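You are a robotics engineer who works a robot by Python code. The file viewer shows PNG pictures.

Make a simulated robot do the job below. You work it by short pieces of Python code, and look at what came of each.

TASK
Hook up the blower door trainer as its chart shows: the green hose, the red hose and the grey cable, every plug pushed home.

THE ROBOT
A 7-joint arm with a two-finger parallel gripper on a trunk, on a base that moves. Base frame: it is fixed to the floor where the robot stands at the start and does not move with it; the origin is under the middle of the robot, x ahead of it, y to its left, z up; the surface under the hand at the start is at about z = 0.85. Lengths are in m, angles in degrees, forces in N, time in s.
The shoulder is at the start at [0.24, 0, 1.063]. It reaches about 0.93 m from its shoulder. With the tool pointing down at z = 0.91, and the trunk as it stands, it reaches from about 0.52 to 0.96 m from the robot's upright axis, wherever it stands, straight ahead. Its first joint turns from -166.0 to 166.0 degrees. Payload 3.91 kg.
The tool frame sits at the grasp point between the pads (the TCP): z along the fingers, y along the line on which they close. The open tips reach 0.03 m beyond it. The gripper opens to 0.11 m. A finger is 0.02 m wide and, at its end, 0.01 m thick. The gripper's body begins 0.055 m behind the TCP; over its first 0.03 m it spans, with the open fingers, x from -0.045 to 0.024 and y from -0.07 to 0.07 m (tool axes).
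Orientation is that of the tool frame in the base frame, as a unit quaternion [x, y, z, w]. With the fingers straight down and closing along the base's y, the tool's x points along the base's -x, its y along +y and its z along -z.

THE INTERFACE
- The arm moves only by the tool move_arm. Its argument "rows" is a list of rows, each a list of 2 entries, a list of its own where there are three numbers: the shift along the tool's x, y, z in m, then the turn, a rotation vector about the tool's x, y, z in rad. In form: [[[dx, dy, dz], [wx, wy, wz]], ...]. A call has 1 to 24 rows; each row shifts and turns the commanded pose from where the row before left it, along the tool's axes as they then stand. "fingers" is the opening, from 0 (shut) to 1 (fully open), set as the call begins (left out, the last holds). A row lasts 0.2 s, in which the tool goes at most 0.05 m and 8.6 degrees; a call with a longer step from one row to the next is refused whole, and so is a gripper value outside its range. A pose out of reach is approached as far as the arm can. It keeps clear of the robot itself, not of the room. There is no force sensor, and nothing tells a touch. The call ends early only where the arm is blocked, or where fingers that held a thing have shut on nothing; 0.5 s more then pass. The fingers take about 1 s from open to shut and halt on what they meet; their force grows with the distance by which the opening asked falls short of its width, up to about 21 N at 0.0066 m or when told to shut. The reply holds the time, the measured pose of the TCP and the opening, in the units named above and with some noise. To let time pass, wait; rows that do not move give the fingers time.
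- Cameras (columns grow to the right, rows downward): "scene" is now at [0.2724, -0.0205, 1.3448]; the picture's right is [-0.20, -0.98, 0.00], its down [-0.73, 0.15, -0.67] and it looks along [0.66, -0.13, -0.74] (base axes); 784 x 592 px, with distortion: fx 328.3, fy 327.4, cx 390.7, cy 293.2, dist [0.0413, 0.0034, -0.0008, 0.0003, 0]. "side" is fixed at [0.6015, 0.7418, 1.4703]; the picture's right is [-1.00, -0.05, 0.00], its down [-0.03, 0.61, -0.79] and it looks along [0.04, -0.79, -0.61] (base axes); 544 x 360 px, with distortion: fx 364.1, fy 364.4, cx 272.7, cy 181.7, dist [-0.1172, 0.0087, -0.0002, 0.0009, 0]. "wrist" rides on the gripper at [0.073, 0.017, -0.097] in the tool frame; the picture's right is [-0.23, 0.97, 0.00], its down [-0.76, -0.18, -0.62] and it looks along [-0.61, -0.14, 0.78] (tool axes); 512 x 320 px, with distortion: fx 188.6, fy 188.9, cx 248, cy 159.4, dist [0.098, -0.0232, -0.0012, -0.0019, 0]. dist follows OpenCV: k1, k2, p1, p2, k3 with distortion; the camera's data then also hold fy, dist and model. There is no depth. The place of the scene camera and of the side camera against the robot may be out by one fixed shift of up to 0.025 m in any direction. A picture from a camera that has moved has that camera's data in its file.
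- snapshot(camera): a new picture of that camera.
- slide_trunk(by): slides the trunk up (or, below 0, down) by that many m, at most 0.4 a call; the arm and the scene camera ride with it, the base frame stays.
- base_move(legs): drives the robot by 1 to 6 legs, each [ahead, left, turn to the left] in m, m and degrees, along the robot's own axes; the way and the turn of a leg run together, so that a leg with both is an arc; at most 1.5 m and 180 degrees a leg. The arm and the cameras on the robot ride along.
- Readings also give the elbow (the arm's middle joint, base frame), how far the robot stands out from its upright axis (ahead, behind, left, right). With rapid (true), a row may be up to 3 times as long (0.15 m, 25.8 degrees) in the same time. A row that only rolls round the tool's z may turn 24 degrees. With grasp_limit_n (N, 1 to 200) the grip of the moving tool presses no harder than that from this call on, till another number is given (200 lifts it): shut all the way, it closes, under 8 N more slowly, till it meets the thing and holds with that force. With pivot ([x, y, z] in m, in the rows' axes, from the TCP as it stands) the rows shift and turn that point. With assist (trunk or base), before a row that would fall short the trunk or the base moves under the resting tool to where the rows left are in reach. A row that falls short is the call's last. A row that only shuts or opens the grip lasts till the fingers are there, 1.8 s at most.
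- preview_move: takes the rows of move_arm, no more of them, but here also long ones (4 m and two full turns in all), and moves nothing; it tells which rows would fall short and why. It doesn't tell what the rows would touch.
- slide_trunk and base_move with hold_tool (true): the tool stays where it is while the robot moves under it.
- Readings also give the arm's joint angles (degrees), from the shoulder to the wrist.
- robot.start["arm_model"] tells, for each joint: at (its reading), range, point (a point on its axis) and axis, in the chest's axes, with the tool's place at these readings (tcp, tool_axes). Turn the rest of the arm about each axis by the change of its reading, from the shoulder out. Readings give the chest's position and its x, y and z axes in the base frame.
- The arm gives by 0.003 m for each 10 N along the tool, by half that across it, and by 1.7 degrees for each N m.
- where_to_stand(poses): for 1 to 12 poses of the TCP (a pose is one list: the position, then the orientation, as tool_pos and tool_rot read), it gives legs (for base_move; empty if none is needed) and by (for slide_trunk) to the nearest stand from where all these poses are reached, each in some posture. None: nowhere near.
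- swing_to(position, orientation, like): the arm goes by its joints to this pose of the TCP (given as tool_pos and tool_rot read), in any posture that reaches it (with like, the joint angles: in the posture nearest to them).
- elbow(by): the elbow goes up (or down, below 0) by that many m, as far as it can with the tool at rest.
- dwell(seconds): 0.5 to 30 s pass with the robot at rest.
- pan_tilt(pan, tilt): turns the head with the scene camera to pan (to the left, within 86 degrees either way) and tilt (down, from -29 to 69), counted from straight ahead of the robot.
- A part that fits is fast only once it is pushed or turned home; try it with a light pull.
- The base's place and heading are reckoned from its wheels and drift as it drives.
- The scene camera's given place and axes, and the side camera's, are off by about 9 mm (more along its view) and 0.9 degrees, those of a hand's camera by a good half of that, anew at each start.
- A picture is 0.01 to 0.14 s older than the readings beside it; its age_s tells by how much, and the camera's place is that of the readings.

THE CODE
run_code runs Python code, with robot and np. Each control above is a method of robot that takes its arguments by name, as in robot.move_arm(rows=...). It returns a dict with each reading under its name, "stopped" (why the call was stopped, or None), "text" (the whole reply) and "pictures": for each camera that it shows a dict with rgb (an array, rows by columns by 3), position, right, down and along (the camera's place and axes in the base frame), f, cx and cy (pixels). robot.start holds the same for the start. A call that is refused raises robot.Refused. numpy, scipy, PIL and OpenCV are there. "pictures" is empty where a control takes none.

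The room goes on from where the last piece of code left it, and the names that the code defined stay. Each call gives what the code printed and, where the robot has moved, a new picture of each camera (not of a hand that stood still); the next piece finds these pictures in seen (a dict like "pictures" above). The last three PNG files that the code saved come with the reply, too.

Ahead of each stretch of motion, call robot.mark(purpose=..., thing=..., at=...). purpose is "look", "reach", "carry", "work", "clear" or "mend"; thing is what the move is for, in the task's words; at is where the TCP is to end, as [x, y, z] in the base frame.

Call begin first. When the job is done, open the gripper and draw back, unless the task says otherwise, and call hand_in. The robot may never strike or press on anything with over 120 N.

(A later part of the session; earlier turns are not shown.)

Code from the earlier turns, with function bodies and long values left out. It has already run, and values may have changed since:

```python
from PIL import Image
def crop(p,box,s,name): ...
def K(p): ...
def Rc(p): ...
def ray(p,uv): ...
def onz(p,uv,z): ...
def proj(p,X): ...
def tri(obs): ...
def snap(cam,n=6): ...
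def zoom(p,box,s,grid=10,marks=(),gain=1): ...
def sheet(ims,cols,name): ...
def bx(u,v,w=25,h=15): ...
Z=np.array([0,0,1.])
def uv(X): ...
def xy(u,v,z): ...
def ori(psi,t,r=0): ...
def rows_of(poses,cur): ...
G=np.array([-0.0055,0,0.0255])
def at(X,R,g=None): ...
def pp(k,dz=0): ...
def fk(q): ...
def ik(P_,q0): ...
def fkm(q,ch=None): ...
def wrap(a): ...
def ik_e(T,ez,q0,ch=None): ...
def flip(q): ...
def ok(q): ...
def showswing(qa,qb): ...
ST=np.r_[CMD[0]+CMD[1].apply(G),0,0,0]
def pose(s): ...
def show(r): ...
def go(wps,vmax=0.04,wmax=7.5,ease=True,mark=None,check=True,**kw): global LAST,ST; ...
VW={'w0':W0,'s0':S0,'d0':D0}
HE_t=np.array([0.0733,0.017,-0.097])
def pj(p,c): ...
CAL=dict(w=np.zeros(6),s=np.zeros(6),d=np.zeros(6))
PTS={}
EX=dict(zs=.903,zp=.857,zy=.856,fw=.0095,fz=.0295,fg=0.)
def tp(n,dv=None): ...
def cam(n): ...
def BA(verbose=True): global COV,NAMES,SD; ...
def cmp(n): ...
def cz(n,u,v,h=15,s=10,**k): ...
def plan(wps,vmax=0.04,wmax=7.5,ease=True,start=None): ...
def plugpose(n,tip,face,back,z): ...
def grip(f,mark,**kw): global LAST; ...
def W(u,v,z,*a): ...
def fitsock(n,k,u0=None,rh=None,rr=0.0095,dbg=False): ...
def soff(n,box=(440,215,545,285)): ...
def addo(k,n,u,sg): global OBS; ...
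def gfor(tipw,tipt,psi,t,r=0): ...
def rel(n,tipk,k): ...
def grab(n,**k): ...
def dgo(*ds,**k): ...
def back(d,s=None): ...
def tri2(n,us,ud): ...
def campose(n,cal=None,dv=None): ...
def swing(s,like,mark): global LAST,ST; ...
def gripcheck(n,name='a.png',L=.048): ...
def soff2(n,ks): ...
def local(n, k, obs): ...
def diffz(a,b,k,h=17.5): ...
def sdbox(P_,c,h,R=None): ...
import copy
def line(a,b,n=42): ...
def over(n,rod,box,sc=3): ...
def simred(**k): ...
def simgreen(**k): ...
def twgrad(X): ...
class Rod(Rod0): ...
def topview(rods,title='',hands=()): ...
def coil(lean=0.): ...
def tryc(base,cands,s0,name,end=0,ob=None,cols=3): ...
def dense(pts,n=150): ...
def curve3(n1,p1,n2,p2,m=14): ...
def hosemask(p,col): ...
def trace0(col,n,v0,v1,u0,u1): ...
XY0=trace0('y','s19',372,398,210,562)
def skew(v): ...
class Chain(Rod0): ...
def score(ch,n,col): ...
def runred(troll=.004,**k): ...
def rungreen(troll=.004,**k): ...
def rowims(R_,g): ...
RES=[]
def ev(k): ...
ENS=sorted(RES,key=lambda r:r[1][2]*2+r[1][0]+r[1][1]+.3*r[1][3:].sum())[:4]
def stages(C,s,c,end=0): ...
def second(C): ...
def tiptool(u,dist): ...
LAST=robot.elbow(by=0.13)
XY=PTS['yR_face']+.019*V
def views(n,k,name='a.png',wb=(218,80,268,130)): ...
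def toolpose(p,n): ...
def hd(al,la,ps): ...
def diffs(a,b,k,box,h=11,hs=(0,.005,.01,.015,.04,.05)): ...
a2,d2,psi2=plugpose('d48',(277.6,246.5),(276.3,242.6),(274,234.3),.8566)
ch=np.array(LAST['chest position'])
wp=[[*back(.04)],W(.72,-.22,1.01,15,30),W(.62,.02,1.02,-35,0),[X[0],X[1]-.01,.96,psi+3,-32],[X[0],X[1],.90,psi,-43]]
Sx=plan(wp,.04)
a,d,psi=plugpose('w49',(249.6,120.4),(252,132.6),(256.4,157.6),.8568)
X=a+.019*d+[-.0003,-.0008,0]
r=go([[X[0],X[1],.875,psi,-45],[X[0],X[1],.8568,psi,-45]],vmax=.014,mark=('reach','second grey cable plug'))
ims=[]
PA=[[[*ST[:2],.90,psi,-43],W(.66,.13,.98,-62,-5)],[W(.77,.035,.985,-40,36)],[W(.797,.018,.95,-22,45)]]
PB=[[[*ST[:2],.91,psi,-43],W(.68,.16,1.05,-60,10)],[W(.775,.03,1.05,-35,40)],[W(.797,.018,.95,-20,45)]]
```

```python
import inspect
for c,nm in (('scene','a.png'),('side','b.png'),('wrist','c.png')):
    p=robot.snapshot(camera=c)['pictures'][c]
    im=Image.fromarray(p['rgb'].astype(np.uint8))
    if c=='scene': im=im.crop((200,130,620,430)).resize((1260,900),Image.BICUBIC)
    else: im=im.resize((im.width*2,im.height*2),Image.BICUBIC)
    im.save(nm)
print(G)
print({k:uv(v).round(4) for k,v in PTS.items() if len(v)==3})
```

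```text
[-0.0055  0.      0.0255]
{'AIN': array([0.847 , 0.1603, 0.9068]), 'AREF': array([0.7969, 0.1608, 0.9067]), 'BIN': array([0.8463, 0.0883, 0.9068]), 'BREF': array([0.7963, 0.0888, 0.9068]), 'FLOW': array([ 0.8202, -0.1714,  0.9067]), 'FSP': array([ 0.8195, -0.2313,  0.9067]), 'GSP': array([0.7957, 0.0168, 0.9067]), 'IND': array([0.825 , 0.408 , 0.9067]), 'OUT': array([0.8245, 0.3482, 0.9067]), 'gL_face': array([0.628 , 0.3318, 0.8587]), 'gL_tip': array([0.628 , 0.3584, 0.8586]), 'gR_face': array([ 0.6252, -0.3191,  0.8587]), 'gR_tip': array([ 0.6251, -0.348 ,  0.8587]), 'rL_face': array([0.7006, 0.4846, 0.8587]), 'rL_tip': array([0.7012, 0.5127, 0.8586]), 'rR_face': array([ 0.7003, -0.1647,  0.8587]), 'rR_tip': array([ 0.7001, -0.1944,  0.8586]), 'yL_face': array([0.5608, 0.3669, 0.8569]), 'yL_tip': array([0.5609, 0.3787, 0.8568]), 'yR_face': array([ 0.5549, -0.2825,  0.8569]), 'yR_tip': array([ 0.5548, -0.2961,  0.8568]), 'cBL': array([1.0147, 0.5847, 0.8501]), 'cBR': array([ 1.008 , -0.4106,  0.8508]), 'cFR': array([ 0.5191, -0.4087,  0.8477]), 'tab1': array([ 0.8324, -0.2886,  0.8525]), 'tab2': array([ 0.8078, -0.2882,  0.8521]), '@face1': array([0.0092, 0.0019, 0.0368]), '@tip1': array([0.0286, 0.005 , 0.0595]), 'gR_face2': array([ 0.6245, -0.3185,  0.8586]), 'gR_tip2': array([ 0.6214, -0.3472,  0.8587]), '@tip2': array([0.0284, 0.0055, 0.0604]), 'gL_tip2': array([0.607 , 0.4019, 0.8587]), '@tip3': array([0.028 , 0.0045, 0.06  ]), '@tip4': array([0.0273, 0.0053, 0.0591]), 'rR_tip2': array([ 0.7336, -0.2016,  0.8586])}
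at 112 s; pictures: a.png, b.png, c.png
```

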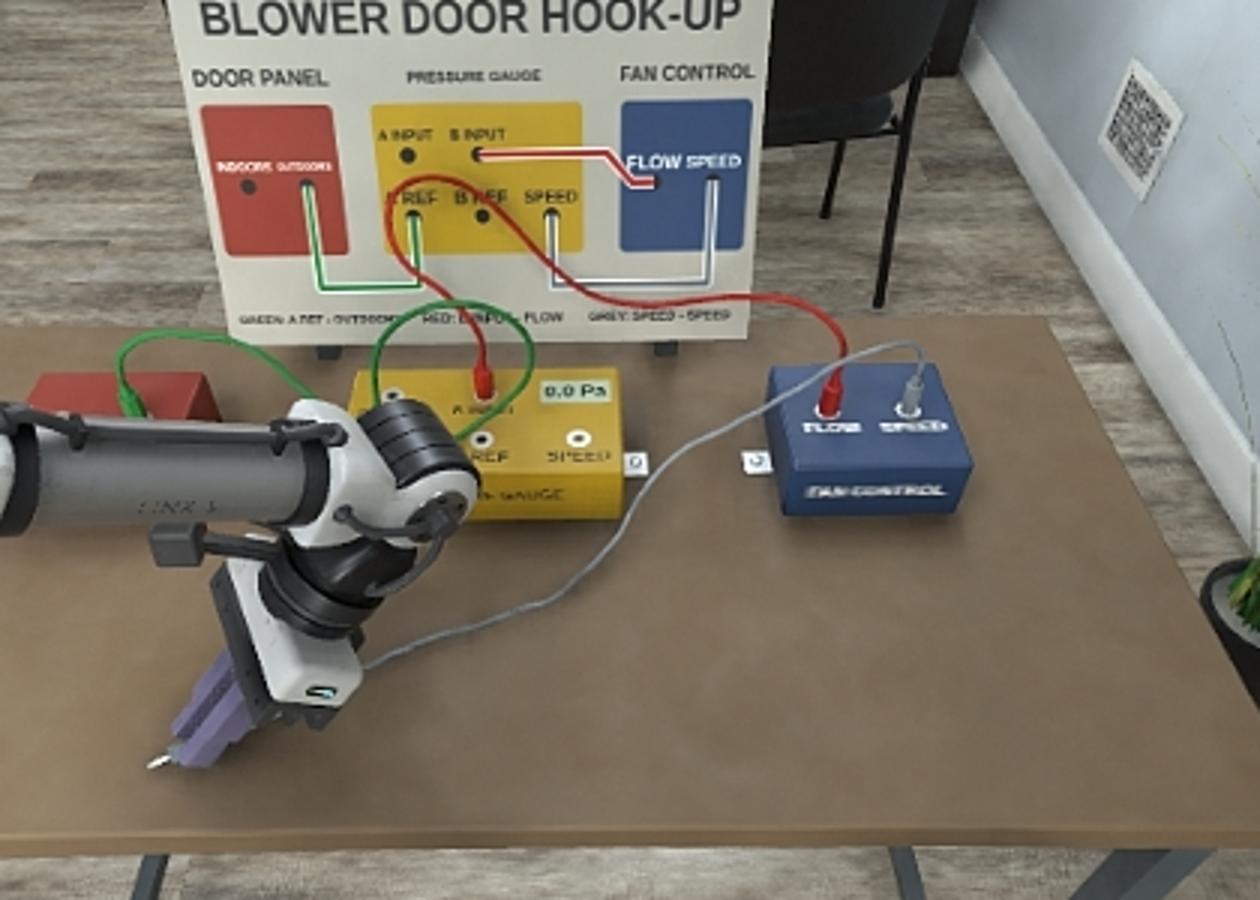

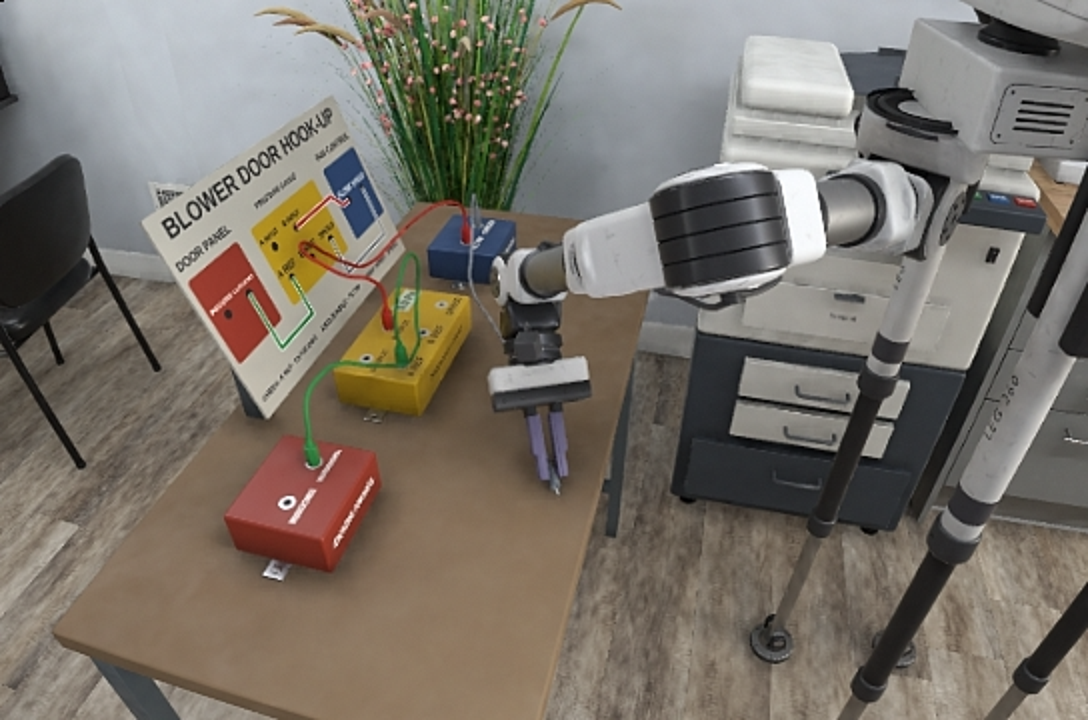

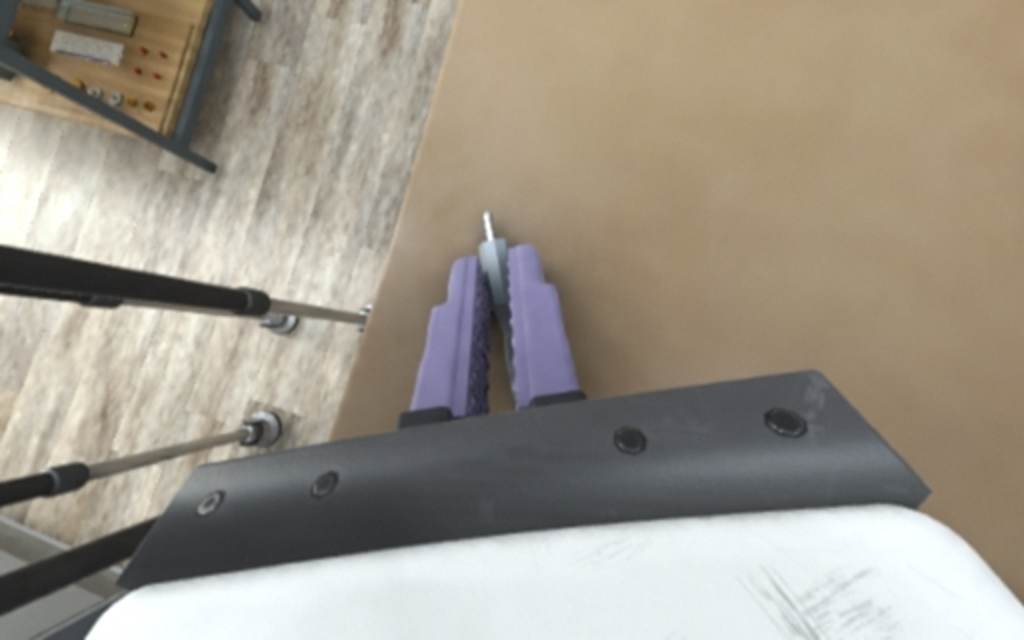

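```python
t,R=tp('w51');T=R.T@(onz(cam('w51'),(243.0,104.9),EX['zy'])-t); DIST6=np.linalg.norm(T-HE_t-CAL['w'][:3]); TIP6=tiptool((243.0,104.9),DIST6);print(T,TIP6,DIST6)
wp=[[*ST[:2],.90,ST[3],-43],W(.66,.13,.98,-62,-5),W(.745,.04,.985,-42,29)]
full=wp+[[*gfor(PTS['GSP']+0.035*Z,TIP6,-22,45),-22,45],[*gfor(PTS['GSP']-0.02*Z,TIP6,-20,45),-20,45]]
Sx=plan(full,.06,12);print(len(Sx));print(robot.preview_move(rows=rows_of([pose(s) for s in Sx],pose(ST)))['text'])
print(len(plan(wp,.03,6.5)))
r=go(wp,vmax=.03,wmax=6.5,mark=('carry','grey cable plug to the gauge SPEED jack'))
```

```text
[ 0.0183 -0.0004  0.0478] [ 0.0183 -0.0004  0.0478] 0.15878026628842798
12
every row is in reach
15
stopped: None | t 114.9 | err mm [1.3 0.3 0.2] deg [-0.13  0.11 -0.42] | grip 0.0105
  q [-58.4, 97.7, 87.9, 120.7, -86.9, -60.8, -23.0] elbow [0.4573, 0.2825, 1.1908] chest [0.1396, 0.0004, 1.1421] ST [  0.7398  -0.0964   0.985  -42.      29.       0.    ]
at 115 s; pictures: scene, wrist, side
```

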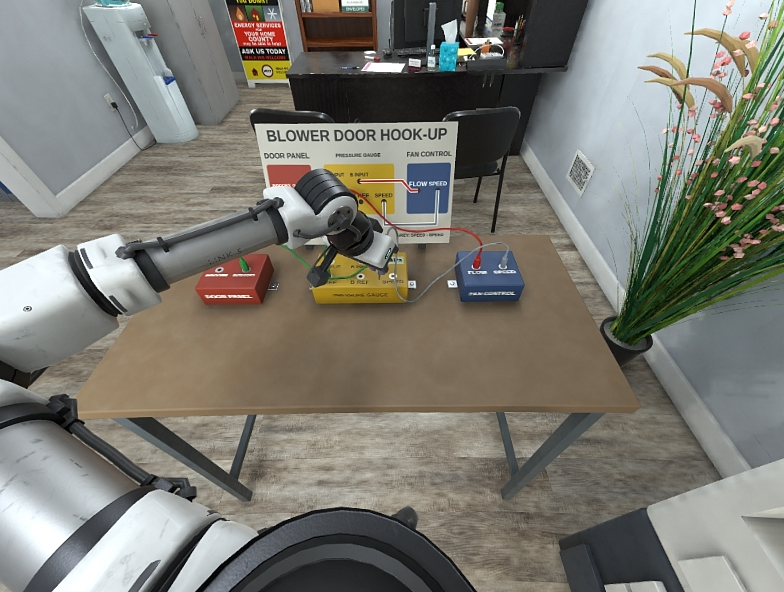

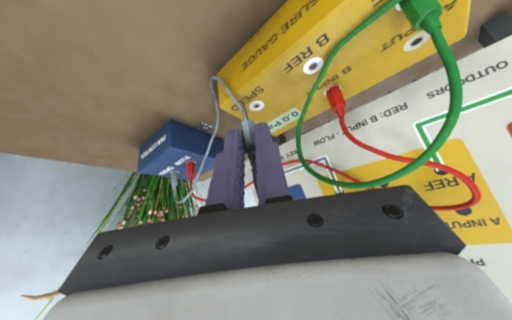

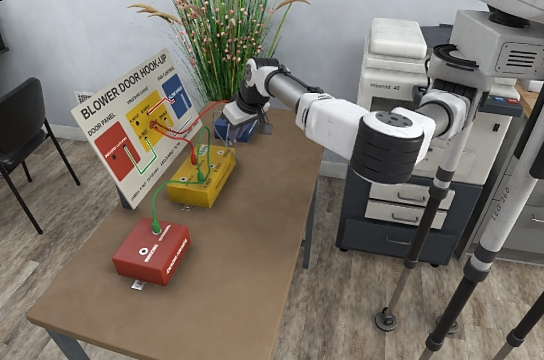

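```python
grab(52)
zoom(VW['w52'],(150,40,350,220),6).save('a.png');zoom(VW['s52'],(320,200,530,320),6).save('b.png');zoom(VW['d52'],(160,70,300,200),8).save('c.png')
```

```text
52 tool [1.3 0.3 0.2] [-0.13  0.11 -0.42] cam [0.9 0.7 0.8] [-0.09  0.27 -0.41] fk [ 0.7  1.1 -1.2] [-0.06  0.13 -0.34]
at 115 s; pictures: a.png, b.png, c.png
```

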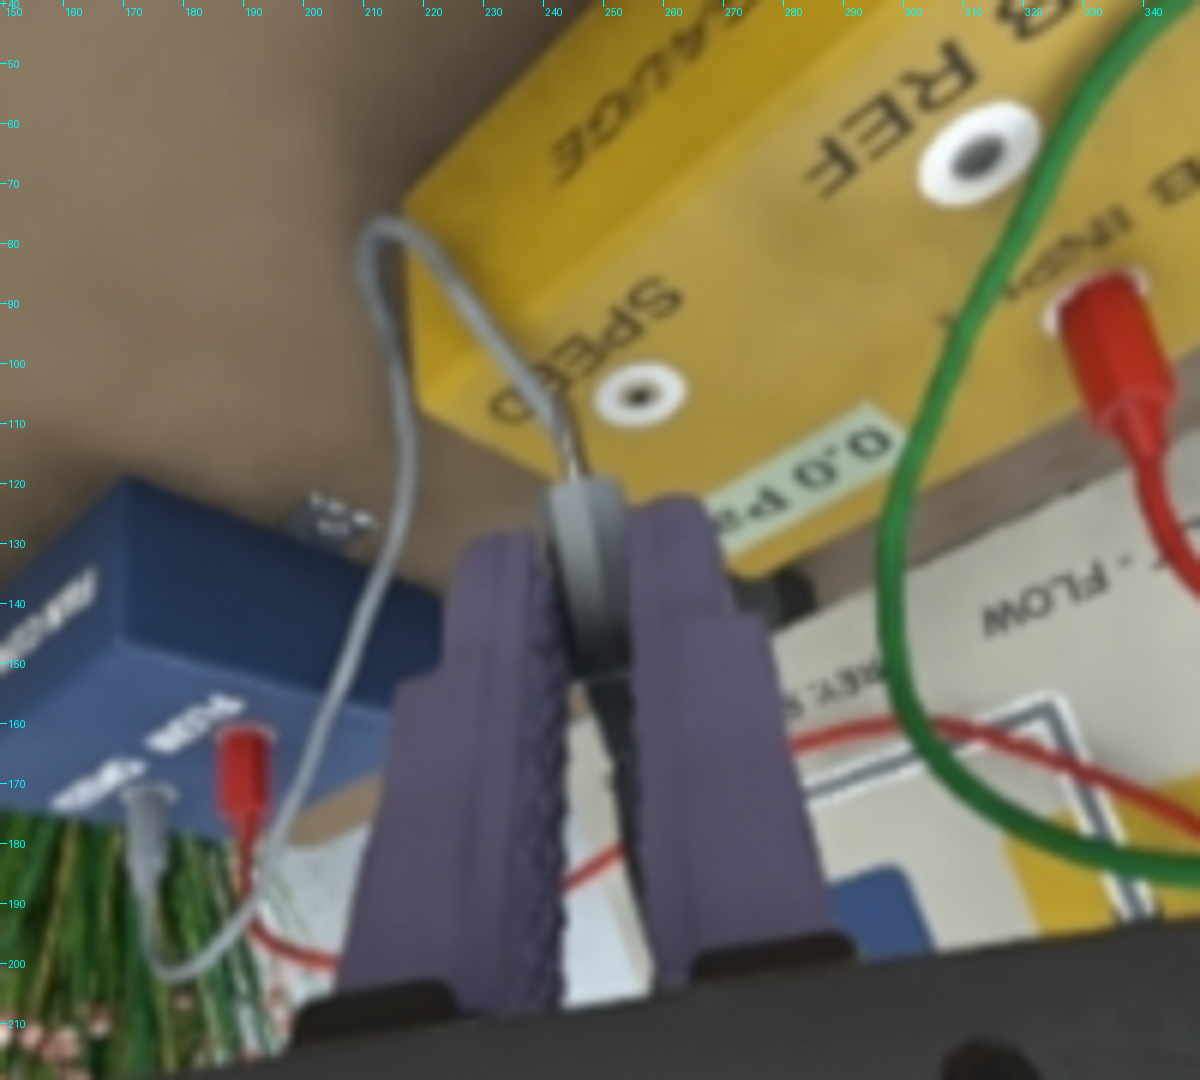

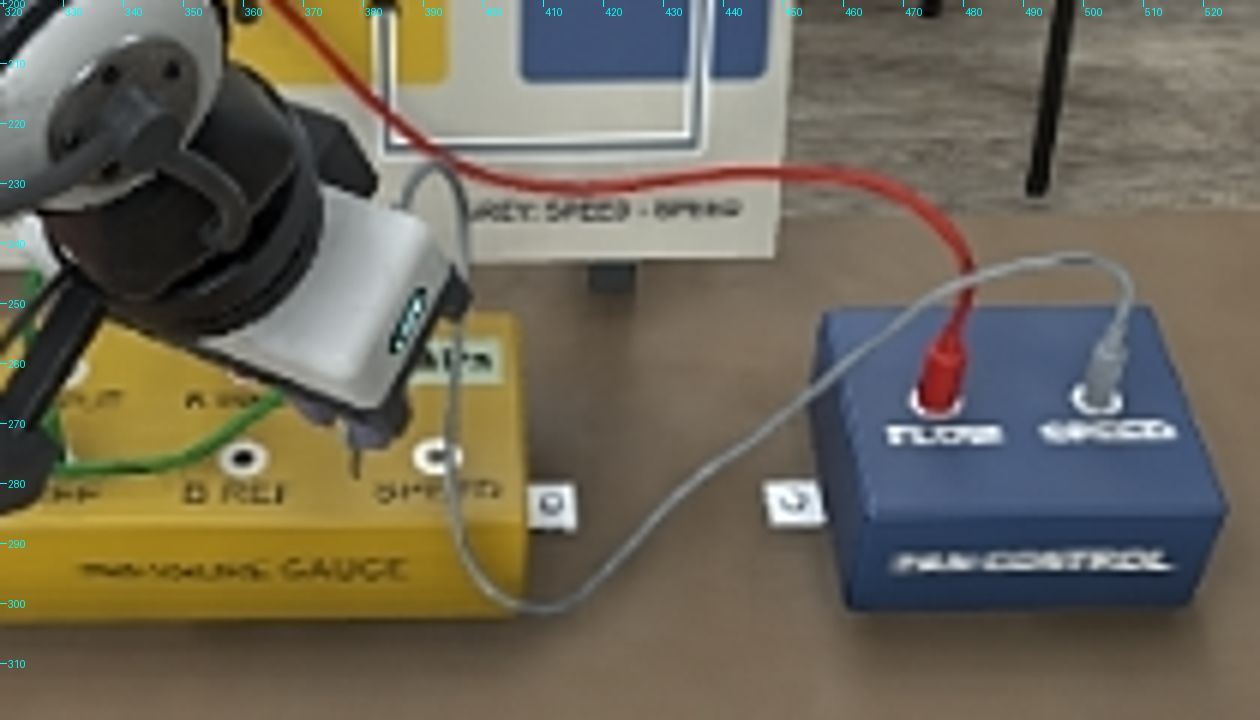

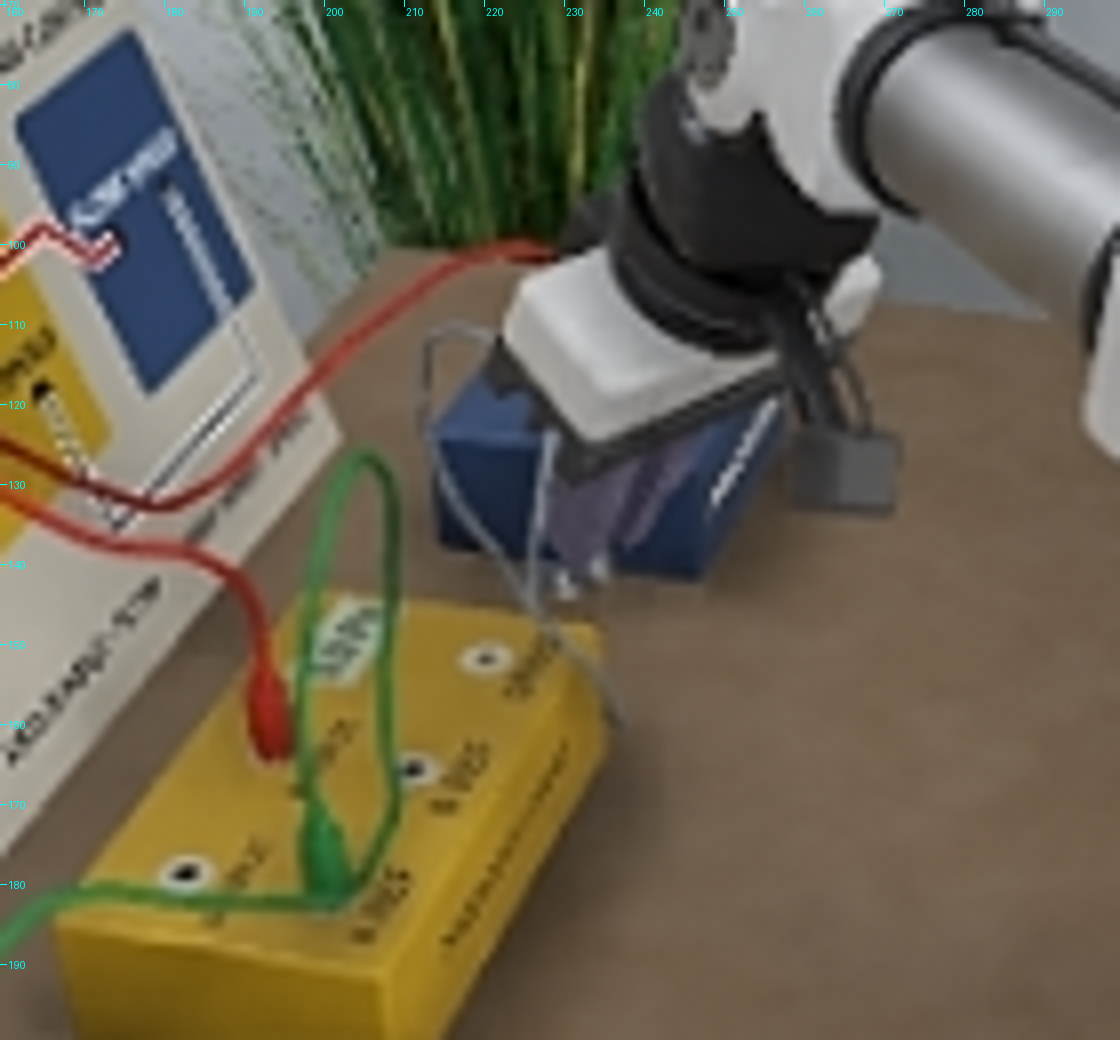

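```python
sp=np.array([(387,233),(389,228.5),(392,227),(395.5,230),(397,238),(396,250),(395.3,258),(395,265),(394.3,276),(395.5,288),(398,295),(404,300),(411,301),(420,295),(432,283),(445,274),(455,266)])
def dn(P,n=200):
    s=np.r_[0,np.cumsum(np.linalg.norm(np.diff(P,axis=0),axis=1))];q=np.linspace(0,s[-1],n);return np.c_[[np.interp(q,s,P[:,i]) for i in range(P.shape[1])]].T
cs=cam('s52');S_=dn(sp);Rs=np.array([ray(cs,u) for u in S_])
def inter(c,u):
    d=ray(c,u);out=[]
    for r_,us in zip(Rs,S_):
        A=np.c_[r_,-d];l=np.linalg.lstsq(A,np.array(c['position'])-cs['position'],rcond=None)[0];p1=cs['position']+l[0]*r_;p2=c['position']+l[1]*d;out.append((np.linalg.norm(p1-p2),uv((p1+p2)/2),us))
    e=np.array([o[0] for o in out]);idx=[i for i in range(1,len(e)-1) if e[i]<e[i-1] and e[i]<=e[i+1] and e[i]<.003]
    print(u,[(out[i][1].round(3),out[i][2].round(0)) for i in idx])
for u in [(219,110),(213,112),(213,123),(218,133),(226,144),(232,152),(237,160)]: inter(cam('d52'),u)
for u in [(242,110),(235,100),(225,87),(218,78),(213,76),(210,82),(214,95),(217,110),(215,130)]: inter(cam('w52'),u)
print('corner',uv(onz(cs,(407,286),.905)),uv(onz(cs,(405,252),.905)),uv(onz(cs,(350,287),.905)))
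print(uv(onz(cam('w52'),fitsock('w52','GSP'),EX['zs'])),uv(PTS['GSP']))
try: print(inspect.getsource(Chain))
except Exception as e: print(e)
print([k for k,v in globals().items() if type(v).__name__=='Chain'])
```

```text
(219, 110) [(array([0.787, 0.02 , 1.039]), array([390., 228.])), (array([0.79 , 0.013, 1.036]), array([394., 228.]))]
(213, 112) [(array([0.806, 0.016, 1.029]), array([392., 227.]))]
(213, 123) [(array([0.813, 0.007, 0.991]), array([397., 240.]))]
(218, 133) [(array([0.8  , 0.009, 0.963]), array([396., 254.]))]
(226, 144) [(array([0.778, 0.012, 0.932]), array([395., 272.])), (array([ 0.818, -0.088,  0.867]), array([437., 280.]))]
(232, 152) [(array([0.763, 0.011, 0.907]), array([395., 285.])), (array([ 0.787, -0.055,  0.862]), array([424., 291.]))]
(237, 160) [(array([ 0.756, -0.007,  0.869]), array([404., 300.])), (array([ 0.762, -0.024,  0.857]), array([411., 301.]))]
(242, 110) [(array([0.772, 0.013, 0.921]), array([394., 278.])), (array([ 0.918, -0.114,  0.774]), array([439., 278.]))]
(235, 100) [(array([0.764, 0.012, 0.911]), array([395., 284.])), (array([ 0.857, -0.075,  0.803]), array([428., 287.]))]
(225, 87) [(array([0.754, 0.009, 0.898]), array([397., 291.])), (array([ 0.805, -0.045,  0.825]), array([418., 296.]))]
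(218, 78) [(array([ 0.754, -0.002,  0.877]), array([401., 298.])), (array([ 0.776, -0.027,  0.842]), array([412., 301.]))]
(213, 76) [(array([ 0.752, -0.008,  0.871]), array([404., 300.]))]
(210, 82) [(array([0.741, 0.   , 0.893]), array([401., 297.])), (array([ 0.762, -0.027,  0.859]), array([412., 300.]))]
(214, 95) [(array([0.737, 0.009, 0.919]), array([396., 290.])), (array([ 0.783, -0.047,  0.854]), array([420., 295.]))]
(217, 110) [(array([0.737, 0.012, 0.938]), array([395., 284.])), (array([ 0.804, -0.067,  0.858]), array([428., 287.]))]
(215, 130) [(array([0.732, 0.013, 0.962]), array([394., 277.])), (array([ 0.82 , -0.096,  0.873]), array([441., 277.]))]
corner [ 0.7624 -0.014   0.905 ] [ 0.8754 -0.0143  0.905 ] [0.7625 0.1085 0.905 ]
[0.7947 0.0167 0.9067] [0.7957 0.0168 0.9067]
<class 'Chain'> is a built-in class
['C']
at 115 s; pictures: none, as the robot has not moved
```

```python
g=gfor(PTS['GSP']+0.010*Z,TIP6,-22,45)+[-.0015,0,0]
wp=[W(.762,-.015,.988,-38,36),W(.788,-.012,.972,-28,44),[*g,-22,45]]
r=go(wp,vmax=.02,wmax=5,mark=('carry','grey cable plug to the gauge SPEED jack'))
grab(53);views(53,'GSP');rel(53,TIP6,'GSP')
zoom(VW['s53'],(320,200,530,320),6).save('b.png')
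```

```text
stopped: None | t 117.1 | err mm [-0.9 -1.2 -0.4] deg [-0.04 -0.07 -0.24] | grip 0.0105
  q [-52.6, 90.2, 95.2, 124.7, -48.3, -59.5, -62.4] elbow [0.4863, 0.2653, 1.1375] chest [0.1409, 0.0012, 1.1398] ST [  0.7851  -0.1285   0.9493 -22.      45.       0.    ]
53 tool [-0.9 -1.2 -0.4] [-0.04 -0.07 -0.24] cam [ 0.1 -0.8  2.2] [ 0.03 -0.   -0.29] fk [-0.   0.5  0.1] [-0.02  0.04 -0.21]
tip-socket mm [-1.89 -0.75 10.78] tip [ 0.0183 -0.0004  0.0478]
at 117 s; pictures: scene, wrist, side, a.png, b.png
```

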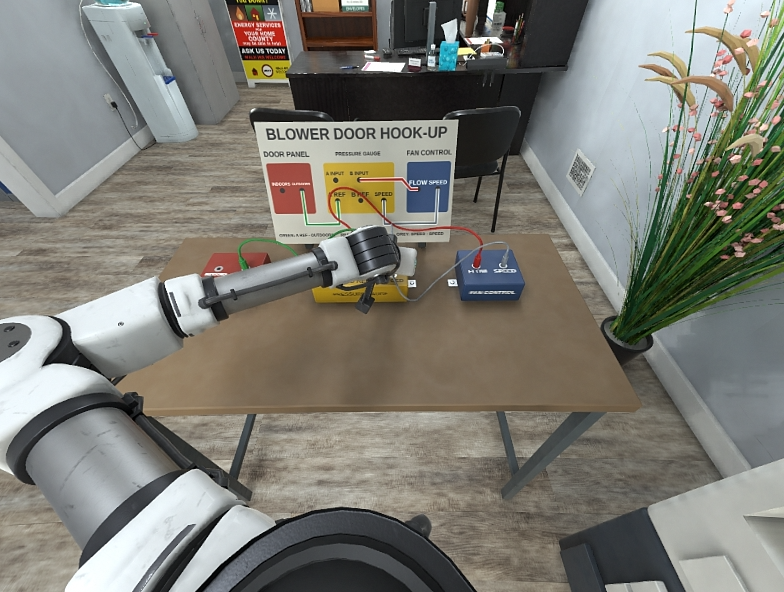

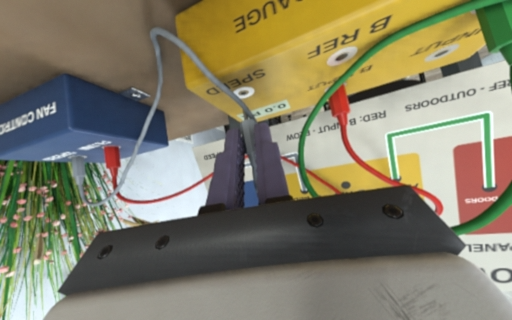

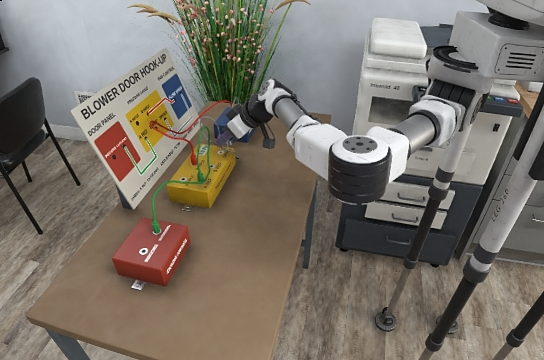

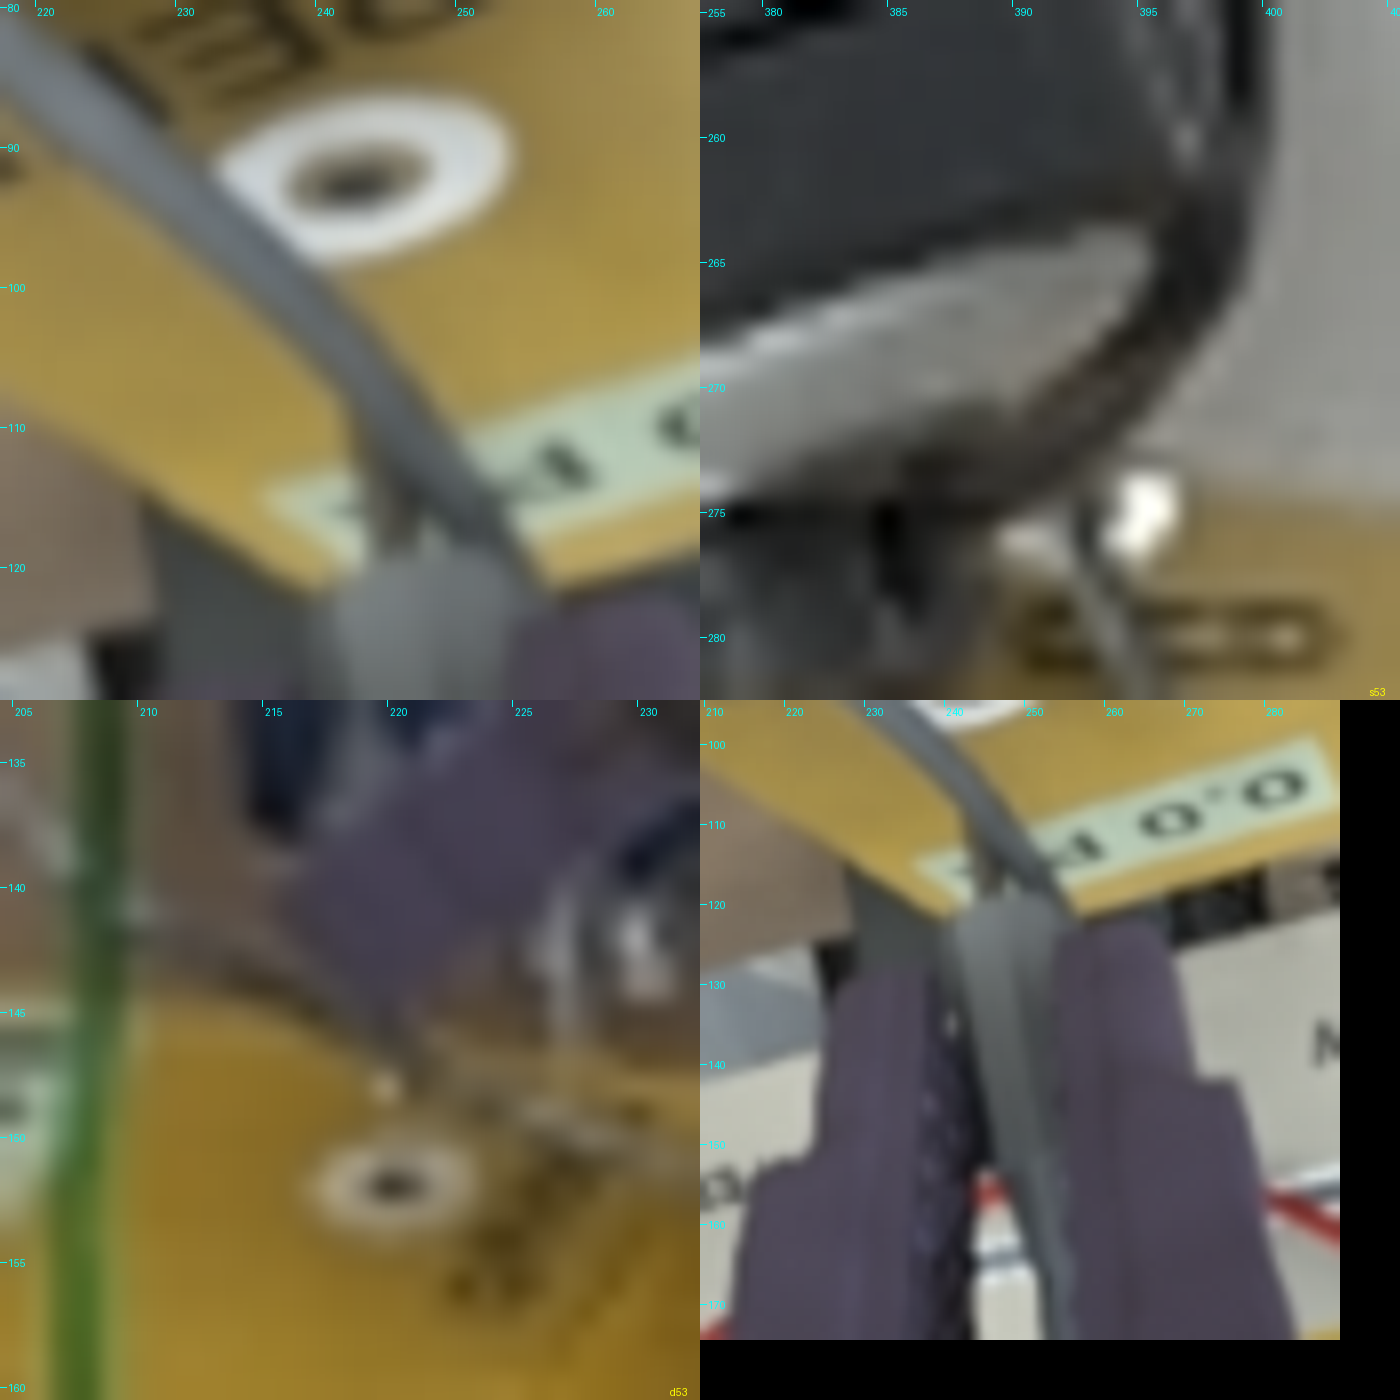

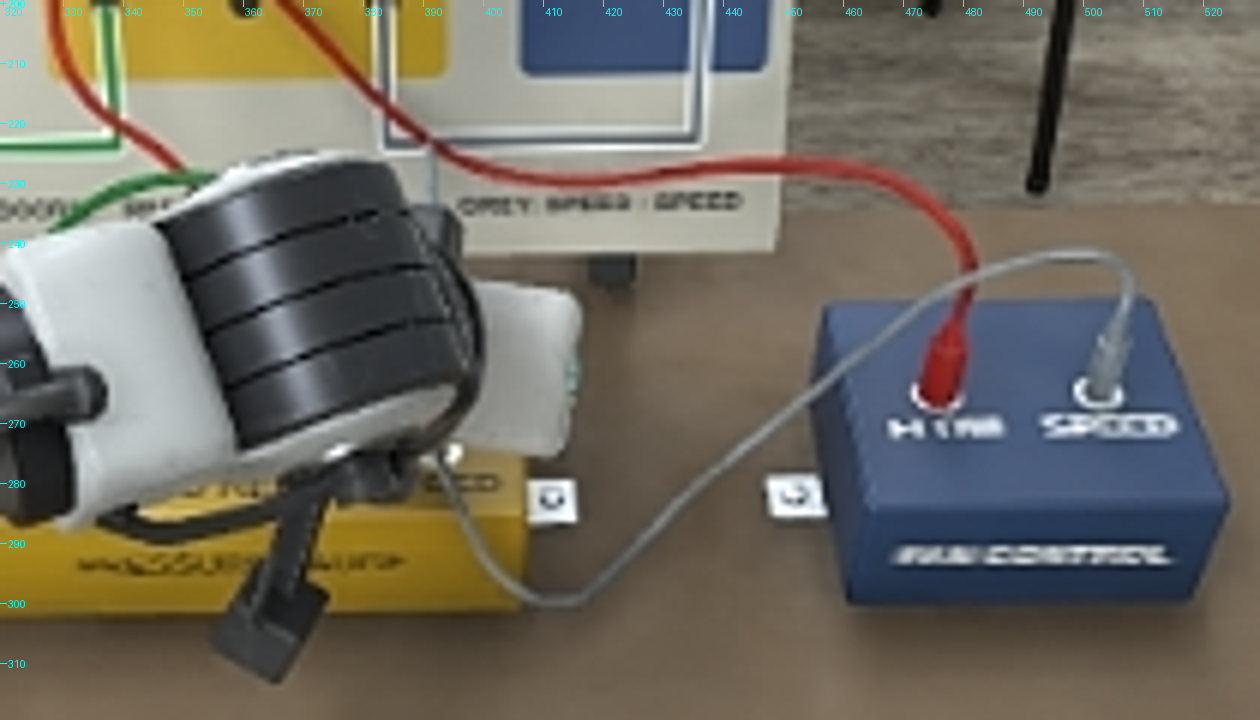

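```python
grab(53,k=24)
zoom(VW['w53'],(140,15,330,215),6,gain=1.4).save('a.png');zoom(VW['d53'],(180,95,260,175),14,gain=1.5).save('b.png');zoom(VW['s53'],(360,210,440,310),11,gain=1.2).save('c.png')
```

```text
53 tool [-0.9 -1.2 -0.4] [-0.04 -0.07 -0.24] cam [ 0.1 -0.8  2.2] [ 0.03 -0.   -0.29] fk [-0.   0.5  0.1] [-0.02  0.04 -0.21]
at 117 s; pictures: a.png, b.png, c.png
```

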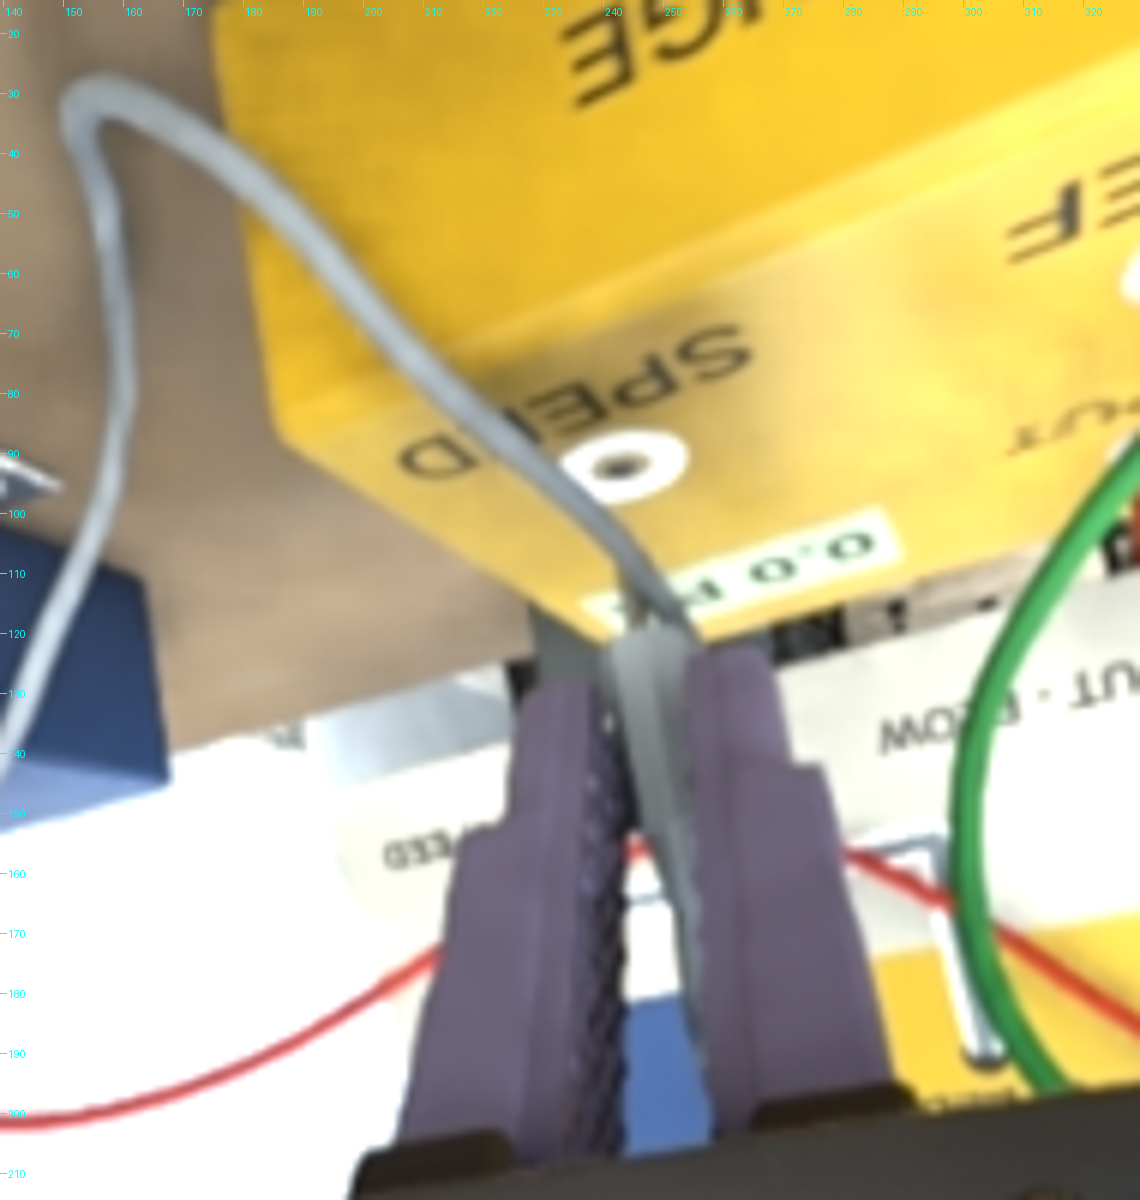

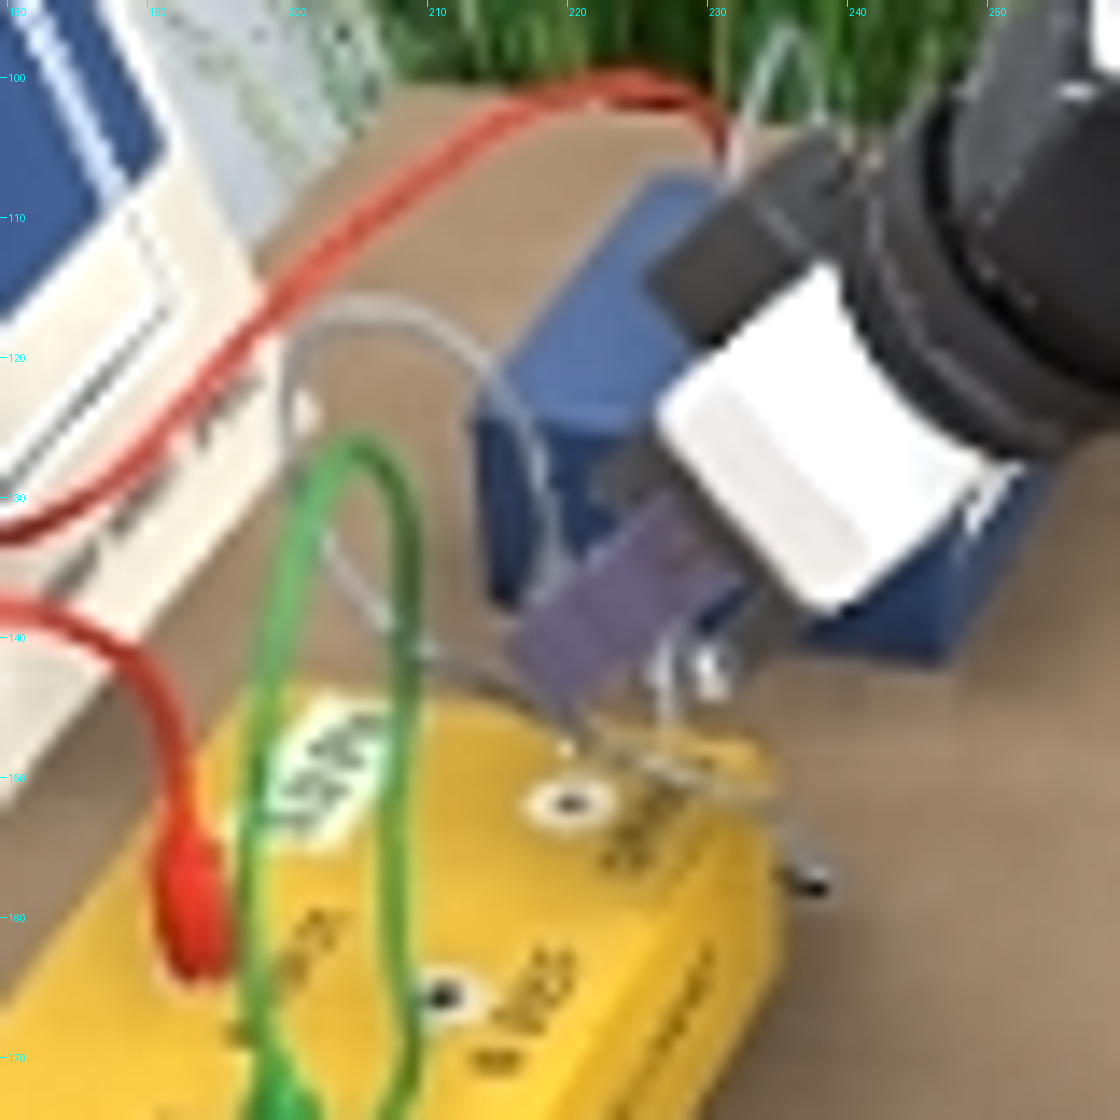

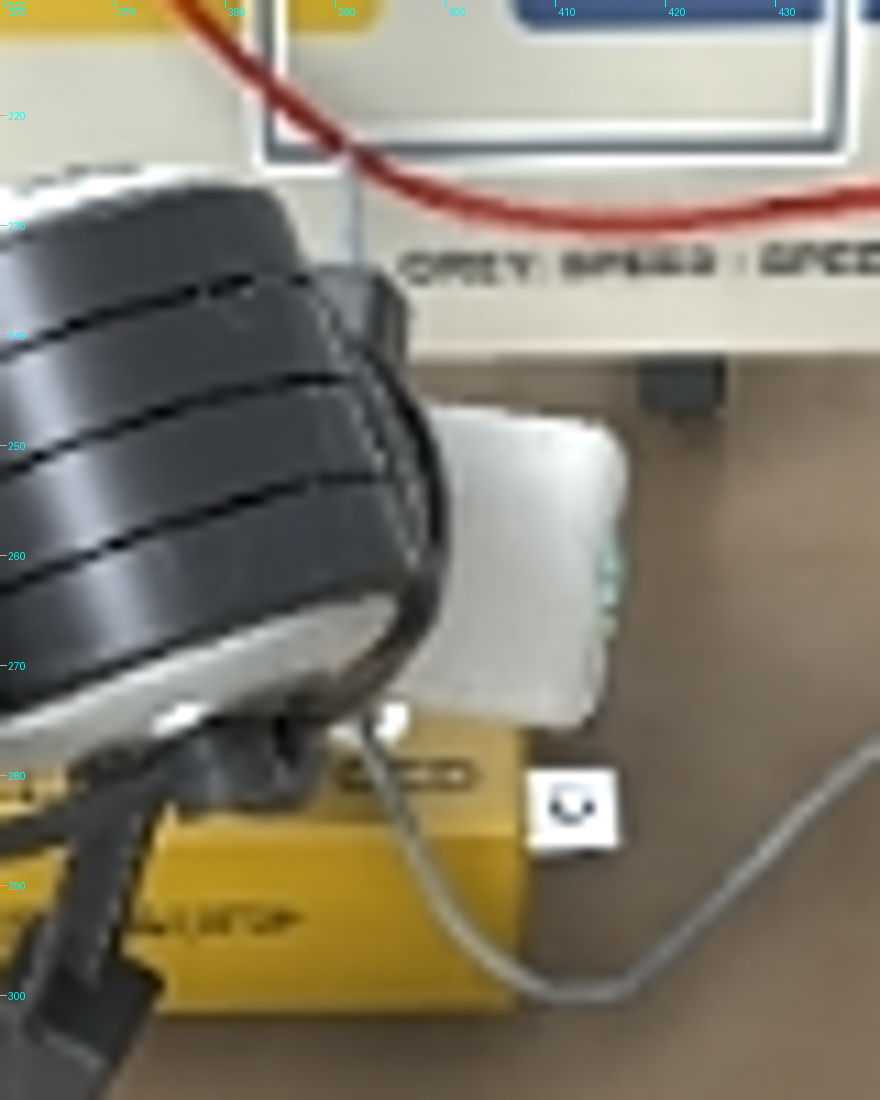

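```python
r=go([W(.788,.018,.977),W(.780,.033,.975),W(.782,.034,.958)],vmax=.014,wmax=5,mark=('mend','grey cable slack lying under the plug'))
grab(54)
zoom(VW['w54'],(140,15,330,215),5,gain=1.3).save('a.png');zoom(VW['d54'],(180,95,260,175),10,gain=1.5).save('b.png')
```

```text
stopped: None | t 118.7 | err mm [ 0.5 -0.1 -1.4] deg [ 0.   -0.08 -0.34] | grip 0.0105
  q [-56.5, 90.6, 94.5, 127.0, -49.7, -58.7, -60.5] elbow [0.4666, 0.2824, 1.141] chest [0.1404, -0.0005, 1.1418] ST [  0.7751  -0.1091   0.958  -22.      45.       0.    ]
54 tool [ 0.5 -0.1 -1.4] [ 0.   -0.08 -0.34] cam [ 1.  -0.3  0.1] [-0.   -0.02 -0.33] fk [ 0.4 -0.8 -0.5] [-0.06  0.01 -0.35]
at 119 s; pictures: scene, wrist, side, a.png, b.png
```

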